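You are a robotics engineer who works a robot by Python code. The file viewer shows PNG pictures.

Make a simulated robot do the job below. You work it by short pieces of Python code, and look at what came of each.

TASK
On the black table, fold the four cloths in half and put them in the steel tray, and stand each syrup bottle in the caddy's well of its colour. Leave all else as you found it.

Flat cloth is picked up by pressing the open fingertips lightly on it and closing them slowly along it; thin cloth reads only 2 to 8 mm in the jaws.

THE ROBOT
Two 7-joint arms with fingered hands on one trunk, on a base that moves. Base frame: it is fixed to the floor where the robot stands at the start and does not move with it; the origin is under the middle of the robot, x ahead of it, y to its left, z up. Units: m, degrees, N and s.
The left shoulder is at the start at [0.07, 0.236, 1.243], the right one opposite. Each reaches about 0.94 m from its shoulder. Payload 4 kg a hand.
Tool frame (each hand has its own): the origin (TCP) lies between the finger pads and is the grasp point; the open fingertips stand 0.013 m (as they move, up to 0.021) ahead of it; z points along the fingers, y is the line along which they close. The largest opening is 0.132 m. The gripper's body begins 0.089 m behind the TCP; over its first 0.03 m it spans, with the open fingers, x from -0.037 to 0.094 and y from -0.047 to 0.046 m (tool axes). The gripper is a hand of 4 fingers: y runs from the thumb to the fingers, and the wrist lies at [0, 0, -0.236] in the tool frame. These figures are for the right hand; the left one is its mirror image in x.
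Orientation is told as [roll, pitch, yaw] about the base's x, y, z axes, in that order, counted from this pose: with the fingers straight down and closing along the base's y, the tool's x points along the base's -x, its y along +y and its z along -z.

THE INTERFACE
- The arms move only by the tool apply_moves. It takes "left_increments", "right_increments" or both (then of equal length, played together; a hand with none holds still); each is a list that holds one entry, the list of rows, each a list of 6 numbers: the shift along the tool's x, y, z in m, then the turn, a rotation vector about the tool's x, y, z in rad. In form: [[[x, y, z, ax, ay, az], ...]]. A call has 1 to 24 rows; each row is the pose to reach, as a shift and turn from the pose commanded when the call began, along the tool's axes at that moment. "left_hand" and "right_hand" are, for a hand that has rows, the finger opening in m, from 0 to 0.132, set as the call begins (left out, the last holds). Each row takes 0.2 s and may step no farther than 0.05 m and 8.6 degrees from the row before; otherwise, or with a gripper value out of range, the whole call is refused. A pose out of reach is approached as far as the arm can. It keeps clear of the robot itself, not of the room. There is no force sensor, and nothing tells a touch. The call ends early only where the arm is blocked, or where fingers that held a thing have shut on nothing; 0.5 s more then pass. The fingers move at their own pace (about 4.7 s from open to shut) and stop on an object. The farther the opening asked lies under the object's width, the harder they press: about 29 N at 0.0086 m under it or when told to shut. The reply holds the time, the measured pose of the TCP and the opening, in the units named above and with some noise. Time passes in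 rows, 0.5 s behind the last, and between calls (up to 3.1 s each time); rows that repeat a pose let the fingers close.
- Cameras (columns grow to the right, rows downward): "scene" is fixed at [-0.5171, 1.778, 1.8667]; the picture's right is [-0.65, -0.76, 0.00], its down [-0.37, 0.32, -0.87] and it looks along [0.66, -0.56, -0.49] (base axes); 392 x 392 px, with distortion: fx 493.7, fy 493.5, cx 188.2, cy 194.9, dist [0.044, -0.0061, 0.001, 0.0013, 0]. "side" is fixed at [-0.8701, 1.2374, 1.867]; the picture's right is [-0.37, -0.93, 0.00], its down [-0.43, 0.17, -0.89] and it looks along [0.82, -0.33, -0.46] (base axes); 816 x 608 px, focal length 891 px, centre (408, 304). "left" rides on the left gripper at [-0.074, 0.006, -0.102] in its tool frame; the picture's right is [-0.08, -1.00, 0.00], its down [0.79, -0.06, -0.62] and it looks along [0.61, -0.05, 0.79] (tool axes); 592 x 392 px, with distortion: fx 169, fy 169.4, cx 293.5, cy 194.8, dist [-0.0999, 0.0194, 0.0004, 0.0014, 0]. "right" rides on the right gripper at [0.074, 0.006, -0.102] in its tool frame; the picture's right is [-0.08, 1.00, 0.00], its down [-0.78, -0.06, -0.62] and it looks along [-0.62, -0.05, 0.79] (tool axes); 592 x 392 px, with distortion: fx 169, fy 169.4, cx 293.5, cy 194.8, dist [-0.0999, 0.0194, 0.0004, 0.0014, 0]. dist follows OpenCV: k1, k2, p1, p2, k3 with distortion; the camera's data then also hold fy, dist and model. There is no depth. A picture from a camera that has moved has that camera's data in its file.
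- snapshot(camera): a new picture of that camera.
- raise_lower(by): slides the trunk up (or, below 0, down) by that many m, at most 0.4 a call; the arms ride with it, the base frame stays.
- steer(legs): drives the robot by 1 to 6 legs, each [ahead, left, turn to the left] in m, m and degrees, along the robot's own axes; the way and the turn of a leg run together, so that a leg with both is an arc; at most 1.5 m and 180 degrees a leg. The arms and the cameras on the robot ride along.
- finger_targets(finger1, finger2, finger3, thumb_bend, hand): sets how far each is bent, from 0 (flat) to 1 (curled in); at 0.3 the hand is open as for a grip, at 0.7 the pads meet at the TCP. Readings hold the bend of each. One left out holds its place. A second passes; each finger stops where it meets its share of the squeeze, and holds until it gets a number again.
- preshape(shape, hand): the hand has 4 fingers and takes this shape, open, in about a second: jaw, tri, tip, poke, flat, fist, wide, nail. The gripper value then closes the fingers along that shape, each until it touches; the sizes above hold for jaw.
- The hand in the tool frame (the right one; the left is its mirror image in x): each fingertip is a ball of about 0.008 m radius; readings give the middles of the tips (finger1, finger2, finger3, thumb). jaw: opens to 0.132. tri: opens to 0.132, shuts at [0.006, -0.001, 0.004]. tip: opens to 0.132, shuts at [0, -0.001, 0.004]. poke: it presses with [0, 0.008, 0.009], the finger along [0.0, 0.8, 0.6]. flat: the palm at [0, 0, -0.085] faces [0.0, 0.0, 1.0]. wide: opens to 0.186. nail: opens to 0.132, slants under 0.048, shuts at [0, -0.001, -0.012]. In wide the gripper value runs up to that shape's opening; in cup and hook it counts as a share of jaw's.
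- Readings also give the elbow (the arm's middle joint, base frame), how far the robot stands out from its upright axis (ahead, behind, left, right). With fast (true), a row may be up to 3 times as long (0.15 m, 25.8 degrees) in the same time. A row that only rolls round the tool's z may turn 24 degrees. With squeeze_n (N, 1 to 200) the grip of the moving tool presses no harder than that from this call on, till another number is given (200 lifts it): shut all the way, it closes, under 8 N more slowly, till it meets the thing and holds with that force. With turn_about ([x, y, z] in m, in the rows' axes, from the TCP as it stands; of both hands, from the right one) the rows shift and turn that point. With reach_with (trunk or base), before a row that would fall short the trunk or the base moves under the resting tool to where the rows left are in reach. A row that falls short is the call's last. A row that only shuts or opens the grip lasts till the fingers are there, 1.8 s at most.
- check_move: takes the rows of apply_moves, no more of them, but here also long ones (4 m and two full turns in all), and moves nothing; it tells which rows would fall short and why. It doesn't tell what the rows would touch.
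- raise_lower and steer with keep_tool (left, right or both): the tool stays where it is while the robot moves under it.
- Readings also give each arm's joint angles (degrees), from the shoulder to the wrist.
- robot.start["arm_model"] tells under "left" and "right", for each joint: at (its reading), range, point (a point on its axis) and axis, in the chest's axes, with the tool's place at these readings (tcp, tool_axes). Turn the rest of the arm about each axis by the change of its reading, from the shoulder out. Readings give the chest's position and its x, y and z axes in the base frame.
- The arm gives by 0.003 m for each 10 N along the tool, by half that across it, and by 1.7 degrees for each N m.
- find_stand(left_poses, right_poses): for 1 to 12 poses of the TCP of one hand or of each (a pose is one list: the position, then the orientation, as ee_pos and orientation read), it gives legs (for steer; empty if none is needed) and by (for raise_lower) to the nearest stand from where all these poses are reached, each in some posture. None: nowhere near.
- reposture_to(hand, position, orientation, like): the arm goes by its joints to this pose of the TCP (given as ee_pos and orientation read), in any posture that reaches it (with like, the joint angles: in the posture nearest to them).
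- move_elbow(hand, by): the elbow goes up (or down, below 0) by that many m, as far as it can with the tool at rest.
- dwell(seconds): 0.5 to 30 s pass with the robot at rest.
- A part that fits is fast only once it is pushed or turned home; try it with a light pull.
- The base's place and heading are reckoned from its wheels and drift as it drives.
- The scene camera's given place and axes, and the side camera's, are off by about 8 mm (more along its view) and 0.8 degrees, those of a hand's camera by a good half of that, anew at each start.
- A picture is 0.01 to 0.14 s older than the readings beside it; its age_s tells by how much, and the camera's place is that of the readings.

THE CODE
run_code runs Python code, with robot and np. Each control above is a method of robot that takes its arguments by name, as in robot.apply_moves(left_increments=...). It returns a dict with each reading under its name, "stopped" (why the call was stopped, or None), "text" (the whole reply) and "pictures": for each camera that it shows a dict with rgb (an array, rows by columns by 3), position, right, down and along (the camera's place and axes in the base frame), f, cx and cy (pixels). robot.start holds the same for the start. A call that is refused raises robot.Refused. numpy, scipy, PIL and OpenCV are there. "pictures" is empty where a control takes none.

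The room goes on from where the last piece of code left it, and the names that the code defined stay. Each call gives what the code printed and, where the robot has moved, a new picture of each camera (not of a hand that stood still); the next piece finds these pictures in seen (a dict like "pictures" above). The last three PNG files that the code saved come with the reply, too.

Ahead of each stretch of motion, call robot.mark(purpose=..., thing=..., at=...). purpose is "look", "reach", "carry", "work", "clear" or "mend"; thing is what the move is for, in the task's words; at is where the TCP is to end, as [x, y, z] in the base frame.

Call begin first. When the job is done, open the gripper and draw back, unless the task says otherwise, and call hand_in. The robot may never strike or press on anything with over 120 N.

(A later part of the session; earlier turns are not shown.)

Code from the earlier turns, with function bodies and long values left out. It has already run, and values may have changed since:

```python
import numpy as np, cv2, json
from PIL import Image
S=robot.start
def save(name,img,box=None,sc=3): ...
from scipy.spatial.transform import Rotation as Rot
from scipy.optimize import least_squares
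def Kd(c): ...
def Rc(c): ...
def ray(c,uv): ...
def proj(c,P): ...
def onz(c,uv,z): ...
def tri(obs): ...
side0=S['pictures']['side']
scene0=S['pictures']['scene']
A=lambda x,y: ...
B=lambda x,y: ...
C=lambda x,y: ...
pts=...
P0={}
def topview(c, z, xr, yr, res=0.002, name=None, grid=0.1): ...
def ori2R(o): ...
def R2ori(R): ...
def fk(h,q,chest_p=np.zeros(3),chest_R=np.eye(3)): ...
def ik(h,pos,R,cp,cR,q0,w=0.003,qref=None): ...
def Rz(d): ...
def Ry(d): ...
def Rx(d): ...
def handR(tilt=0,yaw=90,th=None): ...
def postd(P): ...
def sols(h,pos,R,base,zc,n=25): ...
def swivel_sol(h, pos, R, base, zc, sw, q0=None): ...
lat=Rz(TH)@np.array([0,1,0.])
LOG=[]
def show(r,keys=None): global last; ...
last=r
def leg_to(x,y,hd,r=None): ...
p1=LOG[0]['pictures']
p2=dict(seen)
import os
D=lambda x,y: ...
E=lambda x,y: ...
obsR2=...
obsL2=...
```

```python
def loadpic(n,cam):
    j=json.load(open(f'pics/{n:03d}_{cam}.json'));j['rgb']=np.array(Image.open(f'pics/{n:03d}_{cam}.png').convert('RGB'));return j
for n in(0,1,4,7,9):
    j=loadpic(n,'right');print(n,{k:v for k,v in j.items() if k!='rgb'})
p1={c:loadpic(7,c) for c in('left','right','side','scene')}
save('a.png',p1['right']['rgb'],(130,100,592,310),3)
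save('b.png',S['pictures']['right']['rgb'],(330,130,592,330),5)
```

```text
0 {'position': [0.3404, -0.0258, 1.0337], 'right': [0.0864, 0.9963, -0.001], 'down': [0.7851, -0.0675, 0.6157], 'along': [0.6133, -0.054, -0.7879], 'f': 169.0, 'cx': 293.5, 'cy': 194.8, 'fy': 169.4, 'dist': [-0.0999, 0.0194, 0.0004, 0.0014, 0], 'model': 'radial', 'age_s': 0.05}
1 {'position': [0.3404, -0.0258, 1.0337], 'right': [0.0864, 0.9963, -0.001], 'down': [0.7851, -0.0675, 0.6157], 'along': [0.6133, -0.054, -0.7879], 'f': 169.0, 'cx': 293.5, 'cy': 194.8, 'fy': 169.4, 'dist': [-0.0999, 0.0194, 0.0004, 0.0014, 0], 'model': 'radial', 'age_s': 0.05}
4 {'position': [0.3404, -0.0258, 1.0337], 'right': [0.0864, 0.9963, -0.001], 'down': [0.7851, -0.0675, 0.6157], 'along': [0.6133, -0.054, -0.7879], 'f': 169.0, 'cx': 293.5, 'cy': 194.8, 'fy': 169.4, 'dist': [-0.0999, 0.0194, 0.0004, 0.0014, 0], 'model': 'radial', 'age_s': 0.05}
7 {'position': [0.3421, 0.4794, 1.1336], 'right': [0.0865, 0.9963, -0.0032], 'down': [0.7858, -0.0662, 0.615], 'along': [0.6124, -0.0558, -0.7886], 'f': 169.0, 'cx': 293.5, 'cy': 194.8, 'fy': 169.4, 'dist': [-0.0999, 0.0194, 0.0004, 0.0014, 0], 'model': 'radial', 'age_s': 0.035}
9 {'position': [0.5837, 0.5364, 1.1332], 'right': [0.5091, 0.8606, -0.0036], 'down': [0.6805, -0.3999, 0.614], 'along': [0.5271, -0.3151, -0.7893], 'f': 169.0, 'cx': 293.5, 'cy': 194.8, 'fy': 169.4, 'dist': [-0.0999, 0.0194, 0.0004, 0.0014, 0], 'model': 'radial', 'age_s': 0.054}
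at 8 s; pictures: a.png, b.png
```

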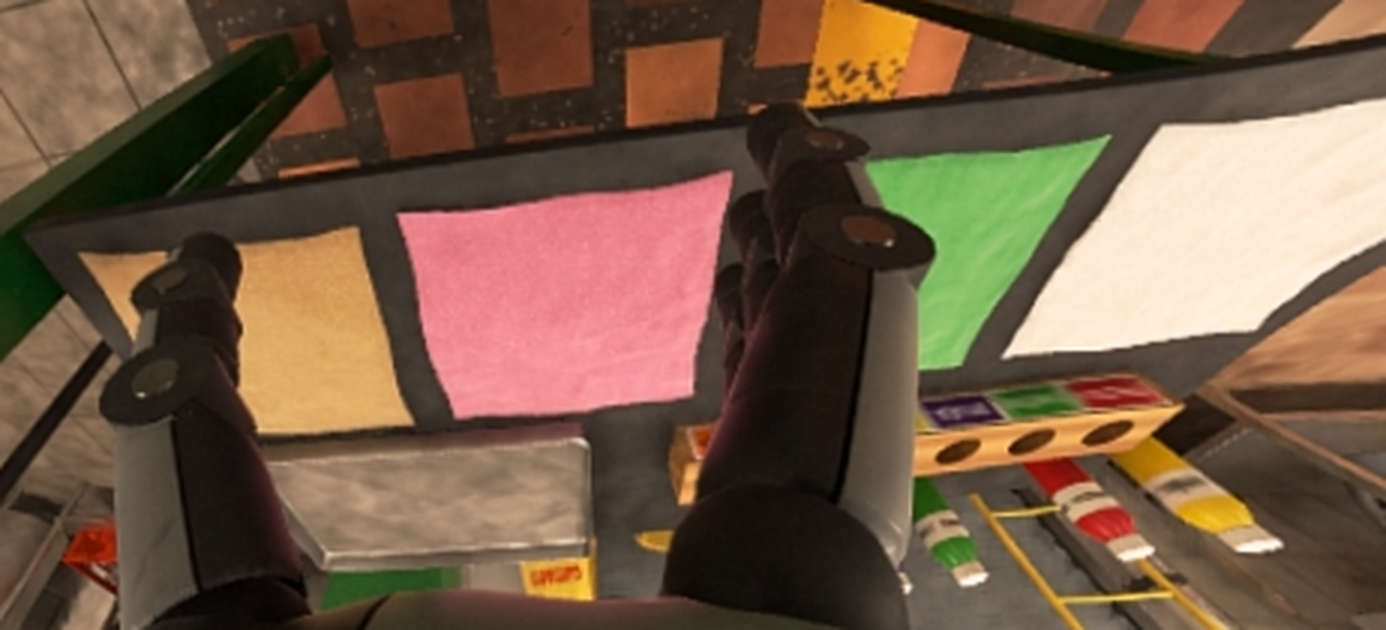

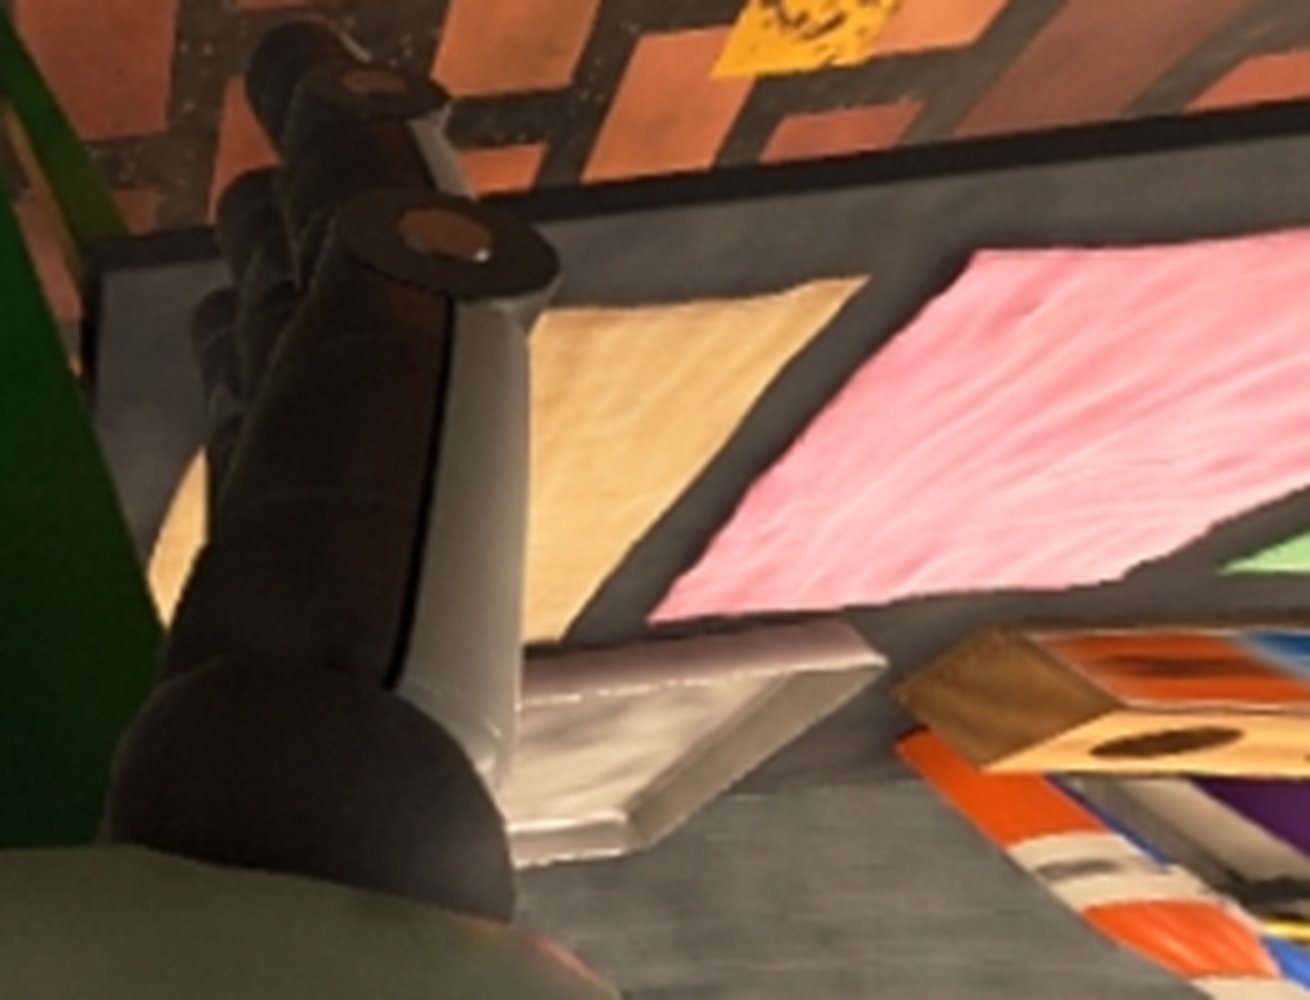

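```python
F=lambda x,y:(130+x/3-.5,100+y/3-.5)
G=lambda x,y:(330+x/5-.5,130+y/5-.5)
obsR1={'t_nr':F(77,252),'t_nl':F(359,226),'t_fl':F(415,426),'p_nr':F(397,213),'p_nl':F(733,170),'p_fl':F(693,395),'p_fr':F(455,418),'g_nl':F(1112,135),'g_fl':F(962,367),'w_nr':F(1160,126),'w_fr':F(1001,358),'well1':F(1108,433),'well2':F(1033,442),'well3':F(959,451),'cad_fl':F(1185,406),'tab_nr':F(24,232),'tray_fr':F(328,570),'yellow':F(1258,546),'red':F(1135,553),'green':F(973,579)}
obsR0={'t_nl':G(872,275),'t_fl':G(562,640),'p_nr':G(975,251),'p_fr':G(646,624),'g_fr':G(1217,572),'well6':G(1167,742),'cad_fr':G(980,771),'cad_nr':G(1122,708),'tab_nr':G(100,270)}
obsSide={k:v[0] for k,v in pts.items()};obsScene={k:v[1] for k,v in pts.items()}
obsSide['t_nr']=B(1192,507);obsScene['p_fr']=C(917,263);obsScene['t_fl']=C(943,249);obsScene['tray_fr']=C(872,92)
for o in(obsSide,obsScene): o.pop('cad_nl')
views=[('side',0,side0,obsSide,0.5),('scene',0,scene0,obsScene,0.4),('right',0,S['pictures']['right'],obsR0,0.8),('right',1,p1['right'],obsR1,0.8),('right',2,p2['right'],obsR2,0.7),('left',2,p2['left'],obsL2,0.7)]
def camfix(c,dp,dr,drift=None,ctr=None):
    c2=dict(c);R=Rc(c);pos=np.array(c['position'],float)+R.T@dp;R=Rot.from_rotvec(dr).as_matrix()@R
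    if drift is not None:
        Z=Rz(drift[2]);pos=Z@(pos-ctr)+ctr+np.array([drift[0],drift[1],0]);R=R@Z.T
    c2.update(position=pos,right=R[0],down=R[1],along=R[2]);return c2
def bundle(views,ref,stands,flat,init,sig_d=(0.006,0.3),verbose=True,extra=None):
    names=sorted({k for v in views for k in v[3] if sum(k in w[3] for w in views)>=2 or flat(k)})
    cams=['side','scene','left','right'];ns=len(stands);groups=sorted({flat(k) for k in names if flat(k)})
    def unpack(x):
        cp={c:x[i*6:i*6+6] for i,c in enumerate(cams)};o=24
        dr=x[o:o+3*ns].reshape(ns,3);o+=3*ns
        vp=x[o:o+6*len(views)].reshape(-1,6);o+=6*len(views)
        gz=dict(zip(groups,x[o:o+len(groups)]));o+=len(groups)
        return cp,dr,vp,gz,dict(zip(names,x[o:].reshape(-1,3)))
    def vcam(i,cp,dr,vp):
        cn,st,c,ob,sg=views[i]
        return camfix(c,cp[cn][:3]+vp[i][:3],cp[cn][3:]+vp[i][3:],dr[st],np.array([stands[st][0],stands[st][1],0]))
    def f(x):
        cp,dr,vp,gz,P=unpack(x);out=[]
        for i,(cn,st,c,ob,sg) in enumerate(views):
            ks=[k for k in ob if k in P]
            out.append(((proj(vcam(i,cp,dr,vp),[P[k] for k in ks])-np.array([ob[k] for k in ks]))/sg).ravel())
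            out.append(vp[i][:3]/0.0012);out.append(vp[i][3:]/0.002)
        for c in cams:
            s=(0.007,0.012) if c in('side','scene') else (0.004,0.007)
            out+= [cp[c][:3]/s[0],cp[c][3:]/s[1]]
        out.append(dr[ref]/1e-5)
        for s in range(ns-1):
            d=dr[s+1]-dr[s];out.append(d/np.array([sig_d[0],sig_d[0],sig_d[1]]))
        out.append(np.array([(P[k][2]-gz[flat(k)])/0.0008 for k in names if flat(k)]))
        return np.concatenate(out)
    x0=np.r_[np.zeros(24+3*ns+6*len(views)),[np.mean([init(k)[2] for k in names if flat(k)==g]) for g in groups],np.array([init(k) for k in names]).ravel()]
    r=least_squares(f,x0,loss='soft_l1',f_scale=2,x_scale='jac')
    cp,dr,vp,gz,P=unpack(r.x)
    if verbose:
        for c in cams: print(c,cp[c][:3],np.degrees(cp[c][3:]))
        print('drift',dr);print(gz)
        for i,(cn,st,c,ob,sg) in enumerate(views):
            cc=vcam(i,cp,dr,vp);e={k:round(float(np.linalg.norm(proj(cc,P[k])[0]-ob[k])),1) for k in ob if k in P}
            print(cn,st,'rms %.2f'%np.sqrt(np.mean(np.square(list(e.values())))),{k:v for k,v in e.items() if v>1.5})
    return cp,dr,gz,P,[vcam(i,cp,dr,vp) for i in range(len(views))]
def flat(k):
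    if k[1]=='_': return 'cloth'
    if k[:4]=='well' or k in('cad_fl','cad_fr','cad_nr','cad_nl'): return 'cad'
    if k[:4]=='tray': return 'rim'
    if k in('yellow','red','green','purple','blue','orange'): return 'cap'
    return None
def init(k):
    if k in P0: return P0[k]+np.array([0.03,0,-0.02])
    return onz(p2['right'],obsR2[k],0.82)
stands=[(0,0),(0,0.505),(0.285,0.706)]
cp,dr,gz,PB,vc=bundle(views,2,stands,flat,init)
for k,v in PB.items(): print(k,v)
```

```text
side [-0.0002 -0.0006  0.0075] [ 0.3187 -0.0718  0.1636]
scene [ 0.0003 -0.0039 -0.0099] [ 0.0771  0.4914 -0.428 ]
left [ 0.0018 -0.0019  0.0044] [0.042  0.9321 0.0457]
right [ 0.0013  0.0015 -0.0023] [ 0.3037 -0.2213 -0.1763]
drift [[ 0.0049 -0.004   0.3145]
 [ 0.001  -0.0018  0.231 ]
 [-0.      0.     -0.    ]]
{'cad': np.float64(0.8482286021258321), 'cap': np.float64(0.9352613938016635), 'cloth': np.float64(0.8021016617864168), 'rim': np.float64(0.8250621052541675)}
side 0 rms 0.31 {}
scene 0 rms 0.27 {}
right 0 rms 0.41 {}
right 1 rms 4.92 {'cad_fl': 21.9}
right 2 rms 0.36 {}
left 2 rms 0.48 {}
blue [1.0302 0.8147 0.9353]
cad_fl [0.8665 1.1799 0.8482]
cad_fr [0.9017 0.6498 0.8481]
cad_nl [0.7846 1.1734 0.8482]
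cad_nl_b [0.784  1.1722 0.8009]
cad_nr [0.819  0.6459 0.8485]
g_fl [0.7503 0.9413 0.8024]
g_fr [0.758  0.6917 0.8018]
g_nl [0.5006 0.9372 0.8016]
g_nr [0.5052 0.6892 0.8018]
green [0.9727 0.9822 0.9352]
orange [0.9751 0.7347 0.9349]
p_fl [0.7649 0.656  0.8019]
p_fr [0.7825 0.4062 0.8022]
p_nl [0.5131 0.6426 0.8022]
p_nr [0.5299 0.3929 0.8027]
purple [0.9818 0.8974 0.9352]
red [0.9312 1.1396 0.9352]
t_fl [0.7902 0.3604 0.802 ]
t_fr [0.7893 0.1089 0.8022]
t_nl [0.5381 0.3605 0.8023]
t_nr [0.5412 0.1088 0.8021]
tab_nl [0.4442 1.2564 0.7975]
tab_nr [0.52   0.059  0.7935]
tray_fl [1.0784 0.5568 0.8251]
tray_fr [1.1029 0.169  0.8252]
tray_nl [0.8003 0.5421 0.825 ]
tray_nr [0.8259 0.1472 0.825 ]
w_fl [0.726  1.2366 0.8028]
w_fr [0.7461 0.9873 0.8016]
w_nl [0.4752 1.2195 0.8021]
w_nr [0.4955 0.9701 0.8019]
well1 [0.8315 1.1242 0.848 ]
well2 [0.837  1.0398 0.8481]
well3 [0.8426 0.955  0.8481]
well4 [0.8459 0.8709 0.8486]
well5 [0.8516 0.7858 0.8482]
well6 [0.8575 0.701  0.8482]
yellow [0.9102 1.239  0.9357]
at 8 s; pictures: none, as the robot has not moved
```

```python
obsR1['cad_nl']=obsR1.pop('cad_fl')
cp,dr,gz,PB,vc=bundle(views,2,stands,flat,init)
sideC,sceneC=vc[0],vc[1]
def cal(c,name): return camfix(c,cp[name][:3],cp[name][3:])
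def withimg(c,img):
    c=dict(c);c['rgb']=img;return c
def drawpts(c,Ps,img=None,col=(255,0,255),close=False):
    im=np.ascontiguousarray((c['rgb'] if img is None else img).copy())
    uv=proj(c,Ps)
    for p in uv:
        if np.all(np.abs(p)<3000): cv2.circle(im,tuple(np.round(p).astype(int)),1,col,-1)
    return im
def postpts(x0,x1,y0,y1):
    return [[x,y,z] for x in(x0,x1) for y in(y0,y1) for z in np.arange(0,1.8,0.05)]
topview(vc[3],0,(0.3,0.9),(-0.3,0.3),0.001,'a.png',0.05)
pp=postpts(0.515,0.595,-0.05,0.03)
save('b.png',drawpts(withimg(sideC,p2['side']['rgb']),pp),(560,0,816,608),2)
save('c.png',drawpts(vc[3],pp),(0,60,300,330),3)
```

```text
side [-0.0004  0.0001  0.0076] [ 0.2983 -0.0774  0.1404]
scene [ 0.0006 -0.0038 -0.01  ] [ 0.0724  0.4988 -0.4595]
left [ 0.0017 -0.002   0.0042] [ 0.0539  0.9428 -0.0066]
right [ 0.0011  0.0015 -0.0025] [ 0.2845 -0.2472 -0.1654]
drift [[ 0.0051 -0.0043  0.3312]
 [ 0.001  -0.0024  0.2819]
 [-0.      0.     -0.    ]]
{'cad': np.float64(0.8484587266201183), 'cap': np.float64(0.9357326102075468), 'cloth': np.float64(0.802336127459872), 'rim': np.float64(0.8253206614959783)}
side 0 rms 0.31 {}
scene 0 rms 0.27 {}
right 0 rms 0.39 {}
right 1 rms 0.46 {}
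right 2 rms 0.36 {}
left 2 rms 0.42 {}
at 8 s; pictures: a.png, b.png, c.png
```

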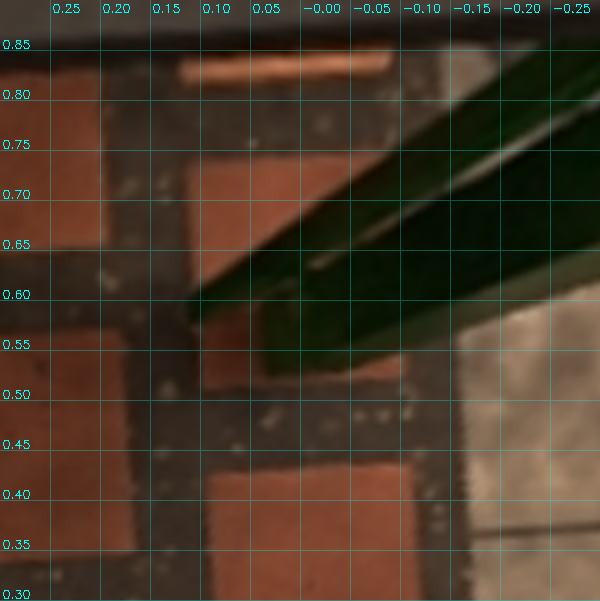

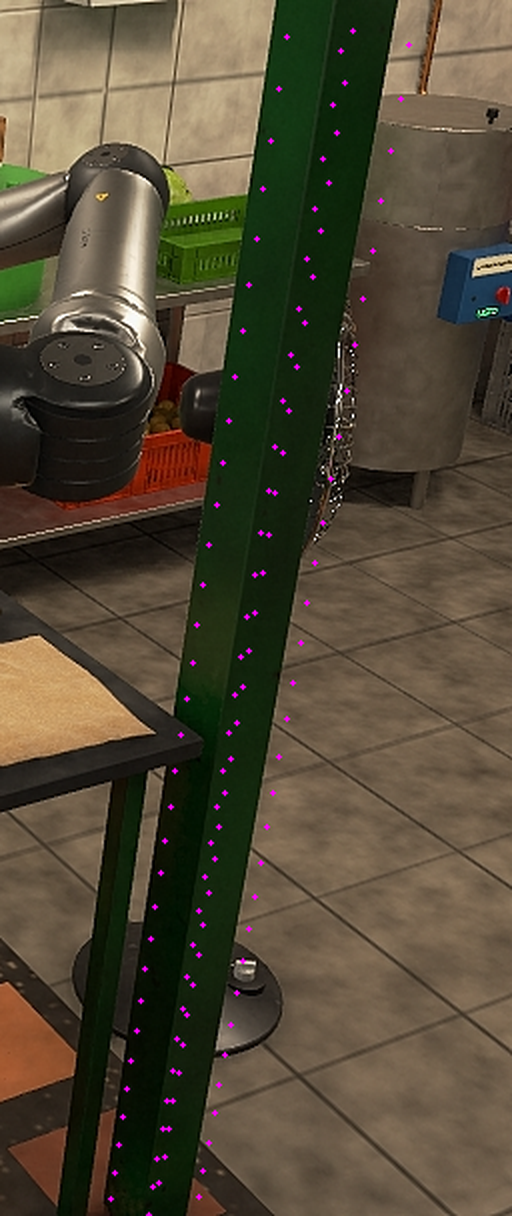

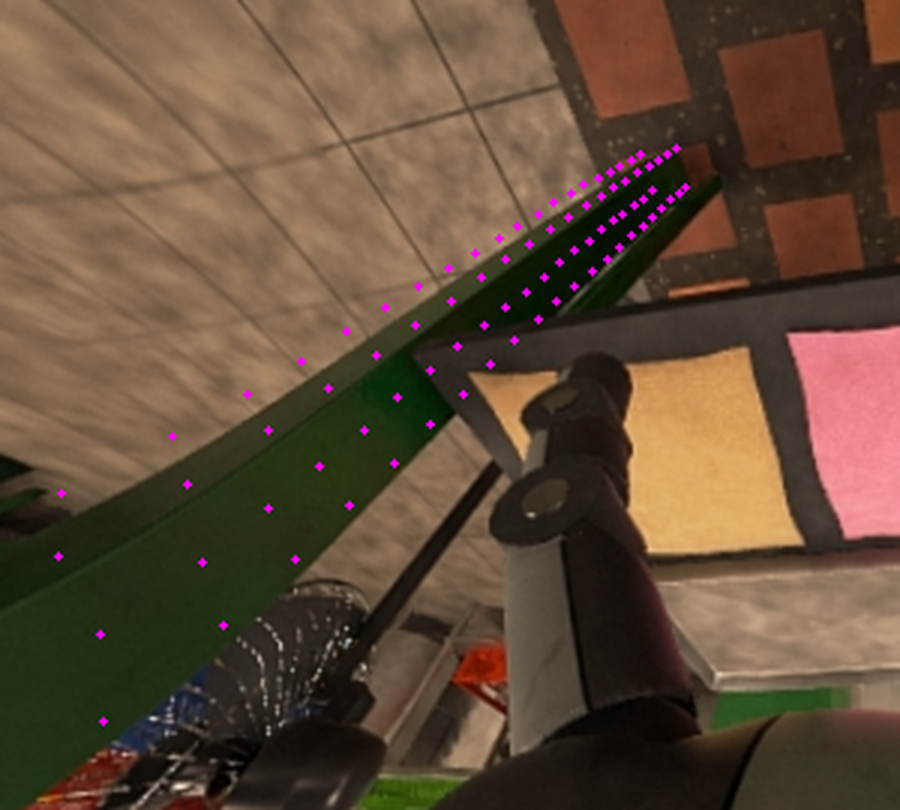

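```python
def postd(P):
    pts=np.concatenate([np.linspace(P[i],P[i+1],14) for i in range(1,7)])
    dx=np.maximum(np.maximum(0.525-pts[:,0],pts[:,0]-0.605),0);dy=np.maximum(np.maximum(-0.04-pts[:,1],pts[:,1]-0.04),0)
    return np.hypot(dx,dy).min()
keys2={'tan':((0.665,0.235,0.815),0),'pink':((0.648,0.524,0.815),0),'far':((1.06,0.40,0.91),30),'near':((0.86,0.385,0.84),35)}
for bx,by,hd in [(0.285,0.706,-25.7),(0.33,0.68,-26),(0.37,0.68,-26),(0.37,0.72,-26),(0.39,0.72,-30),(0.36,0.68,-22),(0.40,0.70,-34),(0.36,0.72,-34)]:
    base=(bx,by,hd);s=''
    for k,(c,t) in keys2.items():
        ds=[];es=[]
        for sw in(0,30):
            q,P,e=swivel_sol('right',np.array(c)-0.09*lat,handR(t),base,1.30,sw);ds.append(postd(P));es.append(e)
        ql,P,e=swivel_sol('left',np.array(c)+0.09*lat,handR(t),base,1.30,10,q0=[70,20,-100,80,-60,-10,-20])
        s+='\n    %s d=%.3f eR=%.3f j2=%d j4=%d; eL=%.3f j2=%d j4=%d'%(k,min(ds),max(es),q[1],q[3],e,ql[1],ql[3])
    print(base,s)
```

```text
(0.285, 0.706, -25.7) 
    tan d=0.100 eR=0.000 j2=36 j4=70; eL=0.007 j2=-22 j4=33
    pink d=0.192 eR=0.000 j2=15 j4=101; eL=0.000 j2=21 j4=113
    far d=0.343 eR=0.032 j2=-11 j4=11; eL=0.000 j2=-1 j4=29
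    near d=0.172 eR=0.000 j2=26 j4=78; eL=0.000 j2=0 j4=71
(0.33, 0.68, -26) 
    tan d=0.085 eR=0.000 j2=42 j4=84; eL=0.000 j2=-21 j4=54
    pink d=0.158 eR=0.000 j2=14 j4=109; eL=0.000 j2=21 j4=121
    far d=0.339 eR=0.000 j2=-12 j4=11; eL=0.000 j2=10 j4=56
    near d=0.125 eR=0.000 j2=30 j4=90; eL=0.000 j2=1 j4=82
(0.37, 0.68, -26) 
    tan d=0.078 eR=0.000 j2=48 j4=92; eL=0.000 j2=-22 j4=58
    pink d=0.144 eR=0.000 j2=17 j4=117; eL=0.000 j2=15 j4=124
    far d=0.245 eR=0.000 j2=3 j4=45; eL=0.000 j2=12 j4=66
    near d=0.104 eR=0.000 j2=35 j4=98; eL=0.000 j2=-3 j4=87
(0.37, 0.72, -26) 
    tan d=0.092 eR=0.000 j2=49 j4=85; eL=0.015 j2=-22 j4=47
    pink d=0.162 eR=0.000 j2=24 j4=116; eL=0.000 j2=9 j4=118
    far d=0.283 eR=0.000 j2=5 j4=40; eL=0.000 j2=4 j4=56
    near d=0.136 eR=0.000 j2=39 j4=95; eL=0.000 j2=-8 j4=77
(0.39, 0.72, -30) 
    tan d=0.093 eR=0.000 j2=46 j4=85; eL=0.005 j2=-22 j4=47
    pink d=0.163 eR=0.000 j2=20 j4=116; eL=0.000 j2=9 j4=122
    far d=0.281 eR=0.000 j2=2 j4=41; eL=0.000 j2=11 j4=66
    near d=0.138 eR=0.000 j2=36 j4=95; eL=0.000 j2=-7 j4=83
(0.36, 0.68, -22) 
    tan d=0.075 eR=0.000 j2=53 j4=94; eL=0.007 j2=-22 j4=51
    pink d=0.141 eR=0.000 j2=21 j4=118; eL=0.000 j2=13 j4=121
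    far d=0.232 eR=0.000 j2=9 j4=49; eL=0.000 j2=5 j4=58
    near d=0.099 eR=0.000 j2=40 j4=99; eL=0.000 j2=-5 j4=81
(0.4, 0.7, -34) 
    tan d=0.089 eR=0.000 j2=40 j4=87; eL=0.000 j2=-18 j4=64
    pink d=0.157 eR=0.000 j2=13 j4=116; eL=0.000 j2=13 j4=128
    far d=0.278 eR=0.000 j2=-4 j4=40; eL=0.000 j2=21 j4=78
    near d=0.128 eR=0.000 j2=29 j4=95; eL=0.000 j2=-4 j4=93
(0.36, 0.72, -34) 
    tan d=0.099 eR=0.000 j2=34 j4=75; eL=0.000 j2=-19 j4=54
    pink d=0.185 eR=0.000 j2=13 j4=108; eL=0.000 j2=18 j4=123
    far d=0.356 eR=0.008 j2=-16 j4=11; eL=0.000 j2=17 j4=66
    near d=0.165 eR=0.000 j2=25 j4=85; eL=0.000 j2=0 j4=84
at 8 s; pictures: none, as the robot has not moved
```

```python
from scipy.spatial.transform import Slerp
from scipy.interpolate import CubicSpline,PchipInterpolator
cmd={}
def meas(h,r=None):
    r=r or last
    return np.array(r[h+'_ee_pos'],float),ori2R(r[h+'_orientation'])
def sync(hs=('left','right')):
    for h in hs: cmd[h]=meas(h)
def rows_of(h,poses):
    p0,R=cmd[h]
    return [[float(v) for v in np.r_[R.T@(p-p0),Rot.from_matrix(R.T@Q).as_rotvec()]] for p,Q in poses]
def ease(n,a=0.25):
    # trapezoid speed profile, n rows
    t=np.linspace(0,1,2001);v=np.minimum(1,np.minimum(t,1-t)/a+0.12);s=np.cumsum(v);s=(s-s[0])/(s[-1]-s[0])
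    return np.interp(np.arange(1,n+1)/n,t,s)
def path(h,way,n,a=0.25,u=None,start=None):
    # smooth path from the commanded pose through way points [(p,R),...]
    W=[start or cmd[h]]+list(way);P=np.array([w[0] for w in W]);Rs=Rot.from_matrix(np.array([w[1] for w in W]))
    if u is None:
        d=[max(np.linalg.norm(P[i+1]-P[i])/0.05,np.degrees((Rs[i+1]*Rs[i].inv()).magnitude())/8.6,1e-3) for i in range(len(W)-1)]
        u=np.r_[0,np.cumsum(d)]/np.sum(d)
    s=np.clip(ease(n,a),0,1);f=PchipInterpolator(u,P) if len(W)>2 else (lambda x:P[0]+np.outer(x,P[1]-P[0]))
    return list(zip(f(s),Slerp(u,Rs)(np.clip(s,u[0],u[-1])).as_matrix()))
def steps(h,poses):
    W=[cmd[h]]+list(poses)
    return round(max(np.linalg.norm(W[i+1][0]-W[i][0]) for i in range(len(poses))),4),round(max(np.degrees(Rot.from_matrix(W[i+1][1]@W[i][1].T).magnitude()) for i in range(len(poses))),2)
def chk(L=None,R=None):
    kw={}
    for h,p in(('left',L),('right',R)):
        if p is not None: kw[h+'_increments']=[rows_of(h,p)];print(h,len(p),steps(h,p))
    print(robot.check_move(**kw)['text'])
def go(L=None,R=None,gl=None,gr=None,quiet=False,**kw):
    global last
    for h,p,g in(('left',L,gl),('right',R,gr)):
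        if p is not None:
            kw[h+'_increments']=[rows_of(h,p)]
            if g is not None: kw[h+'_hand']=g
    r=robot.apply_moves(**kw);last=r;LOG.append(r)
    if r.get('stopped'): print('STOPPED',r['stopped'])
    for h,p in(('left',L),('right',R)):
        if p is not None:
            cmd[h]=p[-1];m=meas(h)
            if not quiet: print(h,'pos',m[0],'err mm',((m[0]-cmd[h][0])*1000).round(1),'ang',np.degrees(Rot.from_matrix(m[1]@cmd[h][1].T).as_rotvec()).round(1),'w',r[h+'_grip_width'],'\n    q',r[h+'_joint angles'],'elb',r[h+'_elbow'],'\n    bend',r[h+'_bend'],'tips',r[h+'_fingertips'])
    if not quiet: print('chest',r['chest position'],'clock',r['clock'])
    return r
def clothframe(pre,P=None):
    P=P or PB
    l=(P[pre+'_fl']+P[pre+'_nl'])/2;r=(P[pre+'_fr']+P[pre+'_nr'])/2
    d=(l-r)[:2];return (l+r)/2,np.degrees(np.arctan2(-d[0],d[1]))
HS=0.092
def pair(c,z,th,tilt=0,hs=None):
    hs=hs or HS
    l=Rz(th)@np.array([0,1,0.]);c=np.array([c[0],c[1],z]);R=handR(tilt,90,th)
    return (c+hs*l,R),(c-hs*l,R)
sync()
c,th=clothframe('p');print(c,th)
Lp,Rp=pair(c,0.89,th)
L=path('left',[Lp],20);R=path('right',[Rp],20)
chk(L,R)
```

```text
[0.6474 0.5246 0.8025] 3.9585428835076213
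left 20 (np.float64(0.0364), np.float64(7.41))
right 20 (np.float64(0.0097), np.float64(7.44))
left hand would fall short: row 15, 16, 17, 18, 19, 20 (row 15: joint 1, 2 at its end (1 is at the shoulder); short by 0.025 m and 5.0 degrees; the last pose is in reach with the trunk moved by -0.05 m; with reach_with the robot looks for a place from which the rows are in reach)
left fingertips at the last pose, as now bent (base frame): [[0.563, 0.633, 0.886], [0.565, 0.61, 0.886], [0.567, 0.587, 0.886], [0.715, 0.621, 0.887]]
right fingertips at the last pose, as now bent (base frame): [[0.579, 0.404, 0.886], [0.578, 0.427, 0.886], [0.576, 0.45, 0.886], [0.726, 0.437, 0.887]]
at 8 s; pictures: scene, side
```

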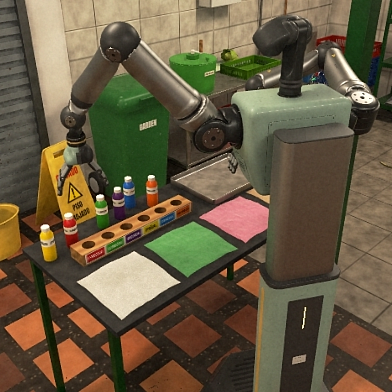

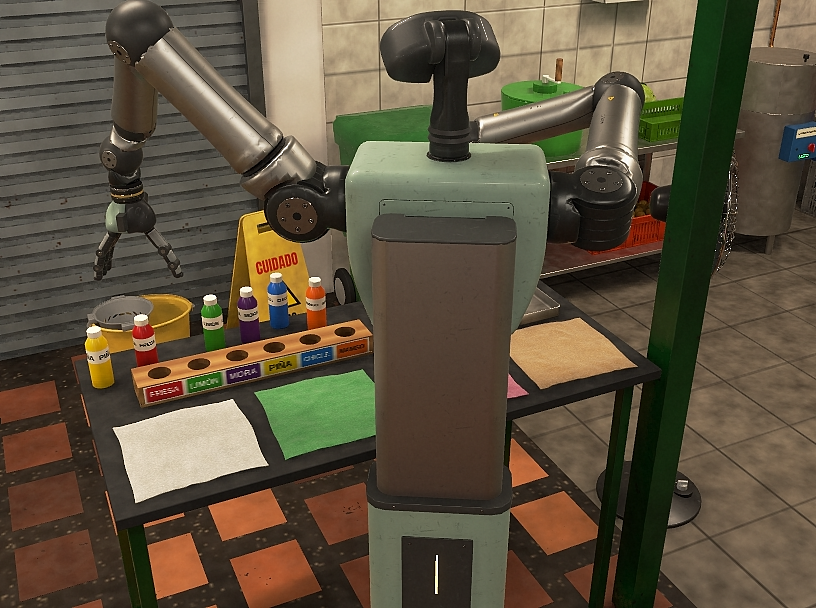

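```python
def chest(r=None):
    r=r or last
    return np.array(r['chest position']),np.array(r['chest axes']).T
def basenow():
    cp_,cR=chest();return (cp_[0],cp_[1],last['robot x, y, heading'][2]),cp_[2]
b,zc=basenow();print(b,zc)
Lp,Rp=pair(c,0.90,th)
for sw in (0,15,30):
    q,P,e=swivel_sol('left',Lp[0],Lp[1],b,zc,sw,q0=[70,20,-100,80,-60,-10,-20]);print(sw,q.round(1),P[3],e)
    if sw==15: qL=q
q0=np.array(last['left_joint angles'])
for s in np.linspace(0,1,11):
    P,Rt=fk('left',q0+(qL-q0)*s,*chest());print(round(s,1),P[-1],Rt[:,2].round(2),P[3])
```

```text
(np.float64(0.291), np.float64(0.7068), -25.7) 1.3412
0 [  75.8   23.9 -100.1  118.9  -82.2  -18.9   34.4] [0.7888 0.8515 1.2568] 1.4854684497579163e-13
15 [  88.    20.4 -114.3  120.3  -68.8  -13.9   37.3] [0.7953 0.8277 1.3182] 9.36937549877736e-12
30 [  98.7   14.3 -127.   121.4  -55.4   -9.7   41. ] [0.787  0.7951 1.3759] 4.610656273379731e-12
0.0 [0.7822 1.1399 1.113 ] [-0.   -0.01 -1.  ] [0.5457 1.0979 1.6039]
0.1 [0.7584 1.1166 1.0428] [-0.03 -0.15 -0.99] [0.5441 1.156  1.545 ]
0.2 [0.7378 1.0643 0.9772] [-0.09 -0.27 -0.96] [0.5544 1.1933 1.4761]
0.3 [0.719  0.9909 0.9254] [-0.16 -0.36 -0.92] [0.5777 1.2074 1.4051]
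0.4 [0.6993 0.9076 0.8916] [-0.24 -0.42 -0.88] [0.6125 1.1981 1.34  ]
0.5 [0.6773 0.8255 0.875 ] [-0.33 -0.42 -0.85] [0.6553 1.167  1.2881]
0.6 [0.6541 0.754  0.8712] [-0.39 -0.37 -0.85] [0.7008 1.1172 1.2544]
0.7 [0.6333 0.6983 0.8743] [-0.4  -0.28 -0.87] [0.7432 1.0533 1.2417]
0.8 [0.6207 0.6593 0.8801] [-0.34 -0.18 -0.92] [0.7763 0.9803 1.2499]
0.9 [0.6216 0.6338 0.8874] [-0.21 -0.07 -0.98] [0.7949 0.9035 1.2764]
1.0 [0.6392 0.6162 0.8986] [-0. -0. -1.] [0.7951 0.8279 1.3161]
at 8 s; pictures: none, as the robot has not moved
```

```python
tgt=np.array([0.645,0.76,1.02]);Rt_=handR(0,60,th)
q,P,e=swivel_sol('left',tgt,Rt_,b,zc,22,q0=[70,20,-100,80,-60,-10,-20]);print(q.round(1),e)
mn=min(fk('left',q0+(q-q0)*s,*chest())[0][-1][2] for s in np.linspace(0,1,21));print('lowest',mn)
for s in np.linspace(0,1,6):
    P,Rt=fk('left',q0+(q-q0)*s,*chest());print(round(s,1),P[-1],Rt[:,2].round(2),P[3])
if mn>0.96 and e<0.002:
    robot.mark(purpose='reach',thing='pink cloth',at=[0.639,0.616,0.89])
    r=robot.reposture_to(hand='left',position=tgt.tolist(),orientation=R2ori(Rt_).tolist(),like=q.tolist());show(r)
    sync()
    Lp,Rp=pair(c,0.89,th)
    L=path('left',[Lp],19);R=path('right',[Rp],19)
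    chk(L,R)
```

```text
[ 95.2  49.5 -99.6 144.  -84.   -0.    3.8] 0.017334316719326136
lowest 0.9634720646145296
0.0 [0.7822 1.1399 1.113 ] [-0.   -0.01 -1.  ] [0.5457 1.0979 1.6039]
0.2 [0.7248 1.06   1.0173] [-0.1  -0.25 -0.96] [0.5339 1.1851 1.5052]
0.4 [0.6833 0.9316 0.9684] [-0.24 -0.39 -0.89] [0.5695 1.2122 1.396 ]
0.6 [0.6468 0.821  0.967 ] [-0.37 -0.36 -0.86] [0.6432 1.1795 1.3199]
0.8 [0.629  0.7638 0.9847] [-0.33 -0.18 -0.93] [0.7263 1.1013 1.3059]
1.0 [0.6572 0.7509 1.0126] [-0.04  0.02 -1.  ] [0.7824 1.0003 1.3579]
at 8 s; pictures: none, as the robot has not moved
```

```python
tgt=np.array([0.69,0.70,1.0]);Rt_=handR(0,60,th)
q,P,e=swivel_sol('left',tgt,Rt_,b,zc,25,q0=[70,20,-100,80,-60,-10,-20]);print(q.round(1),e)
mn=min(fk('left',q0+(q-q0)*s,*chest())[0][-1][2] for s in np.linspace(0,1,21));print('lowest',mn)
for s in np.linspace(0,1,6):
    P,Rt=fk('left',q0+(q-q0)*s,*chest());print(round(s,1),P[-1],Rt[:,2].round(2),P[3])
if mn>0.94 and e<0.002:
    robot.mark(purpose='reach',thing='pink cloth',at=[0.639,0.616,0.89])
    r=robot.reposture_to(hand='left',position=tgt.tolist(),orientation=R2ori(Rt_).tolist(),like=q.tolist());show(r)
    sync()
    Lp,Rp=pair(c,0.89,th)
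    L=path('left',[Lp],19);R=path('right',[Rp],19)
    chk(L,R)
```

```text
[ 111.7   37.  -122.4  134.9  -64.5   -0.5    2.5] 4.941025961549306e-13
lowest 0.94811673075389
0.0 [0.7822 1.1399 1.113 ] [-0.   -0.01 -1.  ] [0.5457 1.0979 1.6039]
0.2 [0.737  1.0499 1.0032] [-0.06 -0.32 -0.95] [0.5329 1.1943 1.4879]
0.4 [0.7081 0.8892 0.9505] [-0.2  -0.51 -0.84] [0.584  1.2102 1.3671]
0.6 [0.671  0.7511 0.9564] [-0.35 -0.49 -0.8 ] [0.6772 1.1525 1.3052]
0.8 [0.6474 0.6905 0.9746] [-0.33 -0.27 -0.9 ] [0.7616 1.0496 1.3327]
1.0 [0.6886 0.6999 0.9984] [-0. -0. -1.] [0.7854 0.9366 1.4334]
clock 13.5
left_ee_pos [0.6904, 0.7002, 0.9999]
left_orientation [0.1, 0.1, 63.7]
left_grip_width 0.1319
left_joint angles [109.9, 38.2, -119.7, 135.3, -67.0, -0.9, 2.4]
left_elbow [0.785, 0.9422, 1.4261]
right_ee_pos [0.645, 0.4984, 1.0319]
right_orientation [-0.1, 0.1, -26.1]
right_grip_width 0.1319
right_joint angles [106.9, 16.1, -107.8, 117.1, -71.2, 8.6, 100.4]
right_elbow [0.515, 0.2601, 1.4321]
robot x, y, heading [0.2848, 0.7063, -25.7]
chest position [0.2902, 0.7048, 1.3418]
left 19 (np.float64(0.0096), np.float64(1.97))
right 19 (np.float64(0.0102), np.float64(7.84))
every row is in reach
left fingertips at the last pose, as now bent (base frame): [[0.566, 0.634, 0.885], [0.568, 0.611, 0.885], [0.569, 0.588, 0.885], [0.717, 0.622, 0.886]]
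right fingertips at the last pose, as now bent (base frame): [[0.58, 0.405, 0.886], [0.579, 0.428, 0.886], [0.577, 0.45, 0.886], [0.727, 0.438, 0.887]]
at 14 s; pictures: scene, left, side
```

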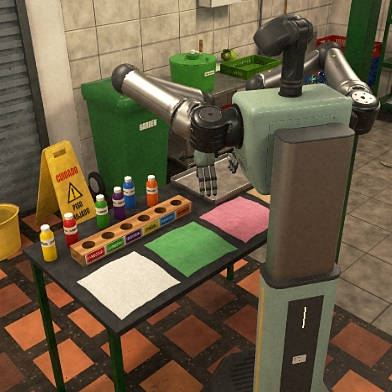

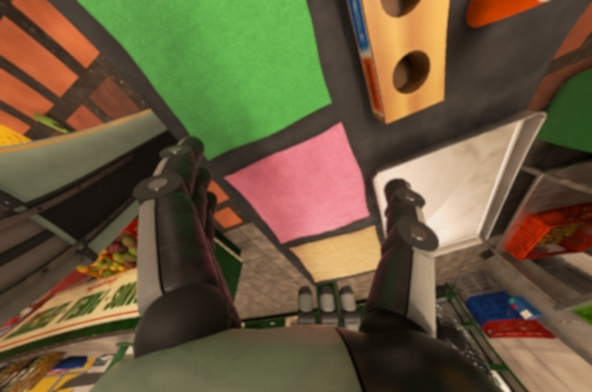

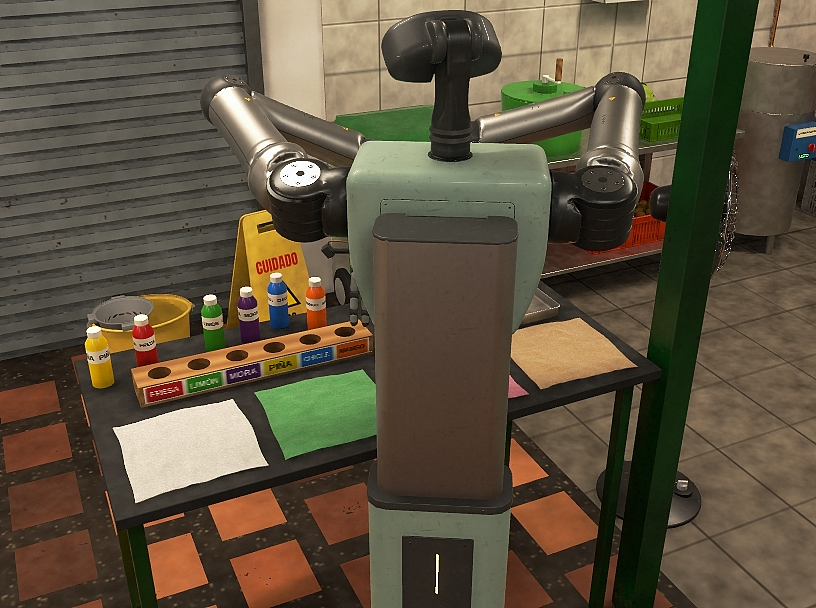

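```python
p3=dict(seen)
Lp,Rp=pair(c,0.875,th)
L=path('left',[Lp],19);R=path('right',[Rp],19)
robot.mark(purpose='reach',thing='pink cloth',at=[0.647,0.525,0.82])
r=go(L,R,0.05,0.05)
```

```text
left pos [0.6416 0.6162 0.8749] err mm [ 0.6 -0.2 -0.1] ang [ 0.1 -0.1  0.2] w 0.0496 
    q [89.6, 17.5, -121.4, 118.3, -62.0, -15.0, 37.1] elb [0.7911, 0.8121, 1.3251] 
    bend [0.55, 0.55, 0.55, 0.55] tips [[-0.0237, 0.0328, 0.0048], [0.0003, 0.0333, 0.0049], [0.0233, 0.0327, 0.005], [0.0006, -0.0347, 0.0037]]
right pos [0.6525 0.4332 0.8761] err mm [-1.2  0.4  1.1] ang [ 0.1 -0.1 -0.1] w 0.0498 
    q [94.3, 17.8, -125.2, 105.0, -56.0, -4.6, -35.0] elb [0.5169, 0.2431, 1.351] 
    bend [0.55, 0.55, 0.55, 0.55] tips [[0.0229, 0.0329, 0.0048], [-0.0002, 0.033, 0.0051], [-0.0234, 0.0332, 0.0047], [-0.0003, -0.0344, 0.0039]]
chest [0.2902, 0.7038, 1.3436] clock 18.2
at 18 s; pictures: scene, right, left, side
```

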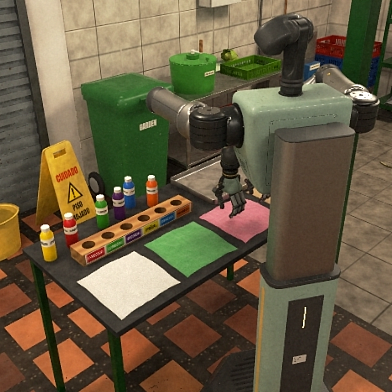

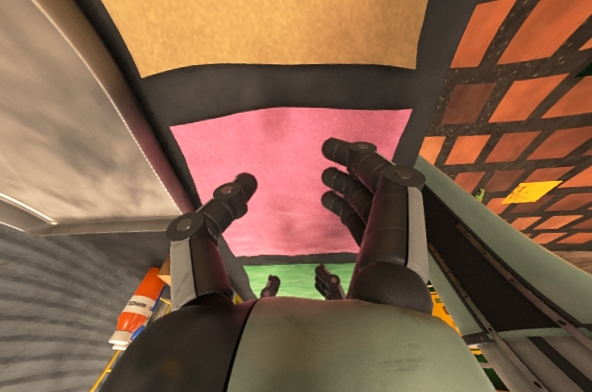

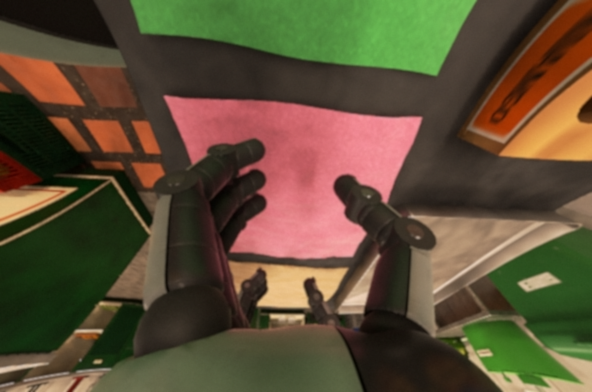

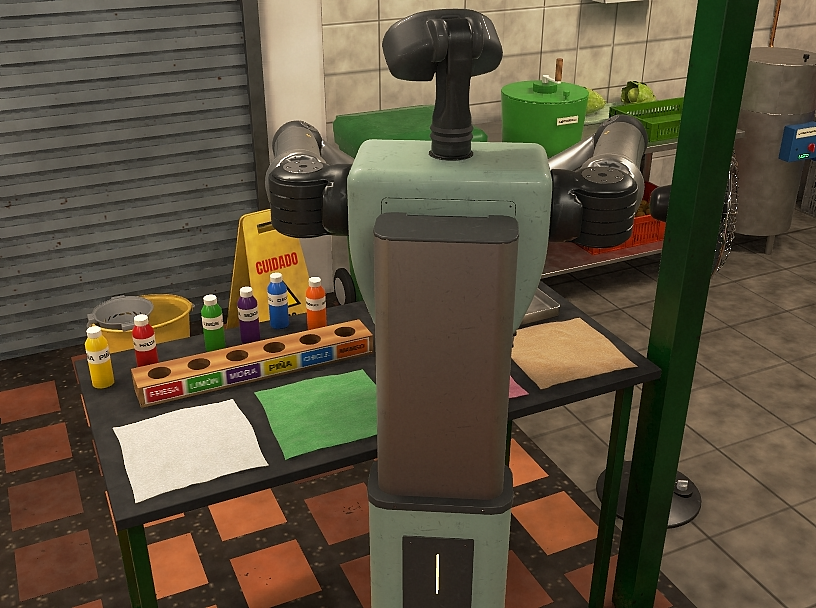

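```python
p4=dict(seen)
def corner(c,P,outdir,win=9):
    # c: calibrated camera with rgb; returns the cloth corner near the projection of P
    uv=proj(c,P)[0];d=proj(c,P+0.01*outdir)[0]-uv;d/=np.linalg.norm(d)
    H,W=c['rgb'].shape[:2];x0,y0=int(round(uv[0]))-win,int(round(uv[1]))-win
    if x0<0 or y0<0 or x0+2*win+1>W or y0+2*win+1>H: return None
    g=c['rgb'][y0:y0+2*win+1,x0:x0+2*win+1].max(2).astype(np.float32);k=8
    g=cv2.resize(g,None,fx=k,fy=k,interpolation=cv2.INTER_CUBIC)
    lo,hi=np.percentile(g,30),np.percentile(g,97)
    m=(g>lo+0.38*(hi-lo)).astype(np.uint8)
    n,lab=cv2.connectedComponents(m)
    ins=(uv-d*4-[x0,y0]+.5)*k;l=lab[int(np.clip(ins[1],0,g.shape[0]-1)),int(np.clip(ins[0],0,g.shape[1]-1))]
    if l==0: return None
    ys,xs=np.nonzero(lab==l);i=np.argmax(xs*d[0]+ys*d[1])
    return (x0+(xs[i]+.5)/k-.5,y0+(ys[i]+.5)/k-.5)
OD={'fl':np.array([1,1,0.]),'fr':np.array([1,-1,0.]),'nl':np.array([-1,1,0.]),'nr':np.array([-1,-1,0.])}
def autoobs(c,name,ks):
    cc=cal(c,name);o={}
    for k in ks:
        u=corner(cc,PB[k],OD[k[2:]])
        if u is not None: o[k]=u;print(name,k,np.round(u,1),'pred',proj(cc,PB[k])[0].round(1))
    return o
oR4=autoobs(p4['right'],'right',['p_fr','p_nr','t_fl','t_nl'])
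oL4=autoobs(p4['left'],'left',['p_fl','p_nl','g_fr','g_nr'])
oL3=autoobs(p3['left'],'left',['p_fl','p_nl','p_fr','p_nr','g_fr'])
views+=[('right',2,p4['right'],oR4,0.7),('left',2,p4['left'],oL4,0.7),('left',2,p3['left'],oL3,0.7)]
cp,dr,gz,PB,vc=bundle(views,2,stands,flat,init)
for k in PB:
    if k[0] in 'pt' and k[1]=='_':print(k,PB[k])
a=topview(cal(p4['right'],'right'),gz['cloth'],(0.48,0.82),(0.34,0.70),0.0005,None,0.05)
b_=topview(cal(p4['left'],'left'),gz['cloth'],(0.48,0.82),(0.34,0.70),0.0005,None,0.05)
Image.fromarray(np.hstack([b_,a])).save('a.png')
```

```text
right p_fr [169.1 126.3] pred [171.6 128.7]
right p_nr [411.7 108.9] pred [412.5 111.9]
left p_fl [420.1 123.6] pred [418.5 133.2]
left p_nl [165.6 101.6] pred [169.2 110.7]
left p_fl [340.8 121.8] pred [345.8 128.2]
left p_nl [223.9 177.2] pred [228.5 180.3]
left p_nr [280.2 242.8] pred [284.3 245.1]
side [0.0014 0.0005 0.0064] [0.3517 0.066  0.2903]
scene [ 0.0032 -0.0016 -0.0111] [ 0.0952  0.6316 -0.2884]
left [0.0026 0.0032 0.0093] [0.0864 0.5612 0.3455]
right [ 0.0017  0.0024 -0.0011] [ 0.2046 -0.4587  0.153 ]
drift [[ 0.0078 -0.0097  0.5675]
 [-0.0001 -0.0057  0.4119]
 [ 0.      0.     -0.    ]]
{'cad': np.float64(0.8470692546272757), 'cap': np.float64(0.934033617807903), 'cloth': np.float64(0.8011146917067625), 'rim': np.float64(0.8238872312000726)}
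side 0 rms 0.32 {}
scene 0 rms 0.26 {}
right 0 rms 0.40 {}
right 1 rms 0.49 {}
right 2 rms 0.41 {}
left 2 rms 0.43 {}
right 2 rms 0.20 {}
left 2 rms 0.25 {}
left 2 rms 0.83 {}
p_fl [0.7628 0.6586 0.8009]
p_fr [0.7834 0.4076 0.8011]
p_nl [0.5117 0.6421 0.8011]
p_nr [0.5302 0.3925 0.8016]
t_fl [0.791  0.3623 0.801 ]
t_fr [0.7919 0.1109 0.8012]
t_nl [0.539  0.3601 0.8012]
t_nr [0.5442 0.1085 0.8011]
at 18 s; pictures: a.png
```

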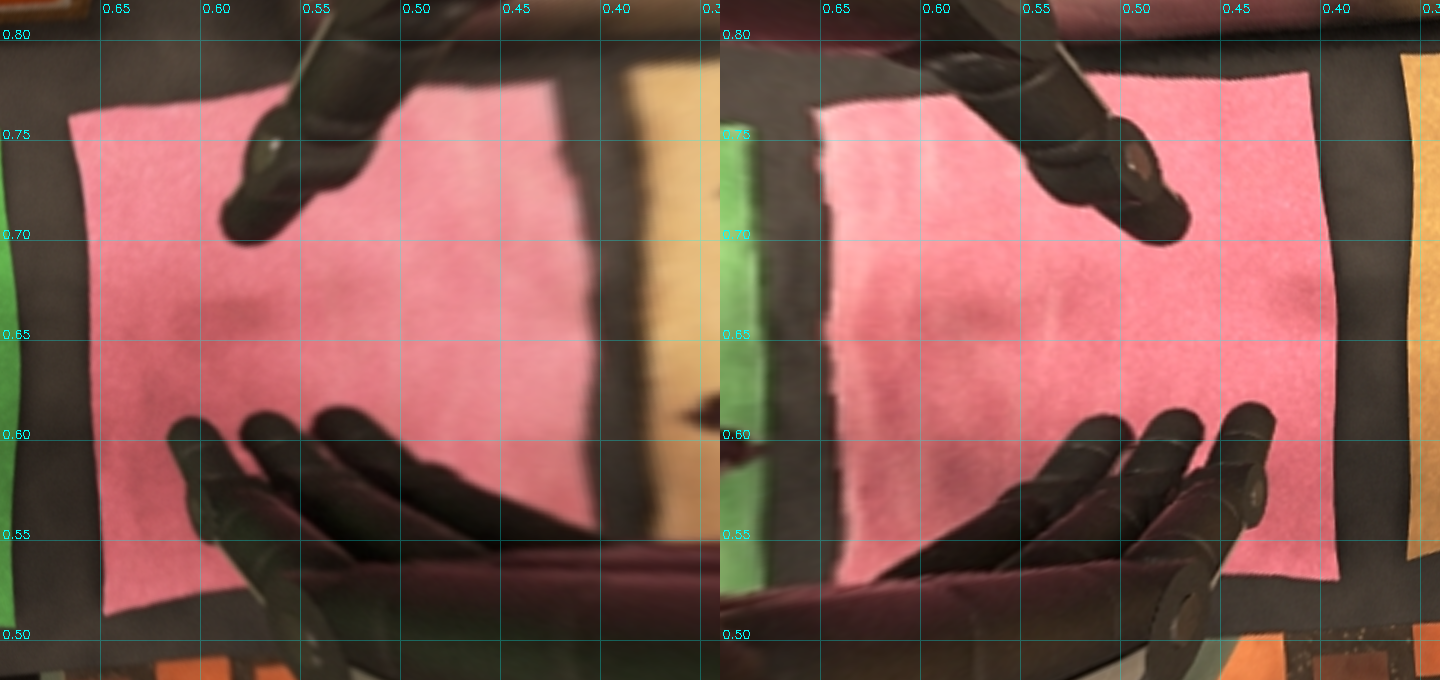

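```python
for it in range(2):
    oR4.clear();oR4.update(autoobs(p4['right'],'right',['p_fr','p_nr','t_fl','t_nl']))
    oL4.clear();oL4.update(autoobs(p4['left'],'left',['p_fl','p_nl','g_fr','g_nr']))
    oL3.clear();oL3.update(autoobs(p3['left'],'left',['p_fl','p_nl','p_fr','p_nr','g_fr']))
    cp,dr,gz,PB,vc=bundle(views,2,stands,flat,init)
save('a.png',p4['left']['rgb'],(100,0,500,330),3)
save('b.png',p4['right']['rgb'],(100,0,500,330),3)
save('c.png',p3['left']['rgb'],(190,0,590,300),3)
```

```text
right p_fr [169.1 126.3] pred [170.  127.7]
right p_nr [411.4 108.6] pred [411.5 110.6]
right t_fl [141.2  77.6] pred [144.3  80.3]
left p_fl [421.6 117.1] pred [418.7 124.3]
left p_fl [341.1 121.9] pred [343.7 123.2]
left p_nl [224.1 176.7] pred [226.  177.2]
left p_nr [280.2 242.8] pred [282.7 243.4]
left g_fr [330.9 102.4] pred [334.4 104.2]
side [0.0015 0.0008 0.0071] [0.363  0.0872 0.3434]
scene [ 0.0043 -0.0005 -0.0099] [ 0.0877  0.6616 -0.2352]
left [0.0031 0.0054 0.0122] [0.0258 0.4894 0.4007]
right [ 0.002   0.0027 -0.001 ] [ 0.1834 -0.5584  0.2803]
drift [[ 0.009  -0.0114  0.6526]
 [-0.0004 -0.0066  0.4408]
 [-0.      0.     -0.    ]]
{'cad': np.float64(0.84736643615046), 'cap': np.float64(0.9341109967060722), 'cloth': np.float64(0.8014630874427294), 'rim': np.float64(0.8241246413904624)}
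side 0 rms 0.31 {}
scene 0 rms 0.28 {}
right 0 rms 0.39 {}
right 1 rms 0.48 {}
right 2 rms 0.47 {}
left 2 rms 0.43 {}
right 2 rms 0.22 {}
left 2 rms 0.70 {}
left 2 rms 0.71 {}
right p_fr [169.1 126.3] pred [170.6 128.2]
right p_nr [411.4 108.6] pred [411.2 110.9]
right t_fl [141.1  77.6] pred [143.4  80.1]
left p_fl [421.7 117.2] pred [419.3 120.5]
left p_fl [341.1 121.9] pred [342.9 121.5]
left p_nl [224.1 176.6] pred [224.6 176.3]
left p_fr [369.2 214.8] pred [371.7 216.9]
left p_nr [280.2 242.8] pred [282.1 243.2]
left g_fr [330.8 102.6] pred [333.1 102.2]
side [0.002  0.0006 0.007 ] [0.3731 0.1026 0.3416]
scene [ 0.0044 -0.0011 -0.0104] [ 0.1085  0.6698 -0.2323]
left [0.0026 0.0051 0.0116] [0.1143 0.4295 0.3523]
right [ 0.0022  0.0027 -0.0007] [ 0.1662 -0.5568  0.2749]
drift [[ 0.0088 -0.0112  0.6477]
 [-0.0005 -0.0067  0.4346]
 [-0.      0.     -0.    ]]
{'cad': np.float64(0.8470450599301889), 'cap': np.float64(0.9337742418249969), 'cloth': np.float64(0.801193796513252), 'rim': np.float64(0.8238058153008125)}
side 0 rms 0.31 {}
scene 0 rms 0.28 {}
right 0 rms 0.38 {}
right 1 rms 0.46 {}
right 2 rms 0.48 {}
left 2 rms 0.43 {}
right 2 rms 0.24 {}
left 2 rms 0.70 {}
left 2 rms 0.89 {'p_fr': 1.6}
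at 18 s; pictures: a.png, b.png, c.png
```

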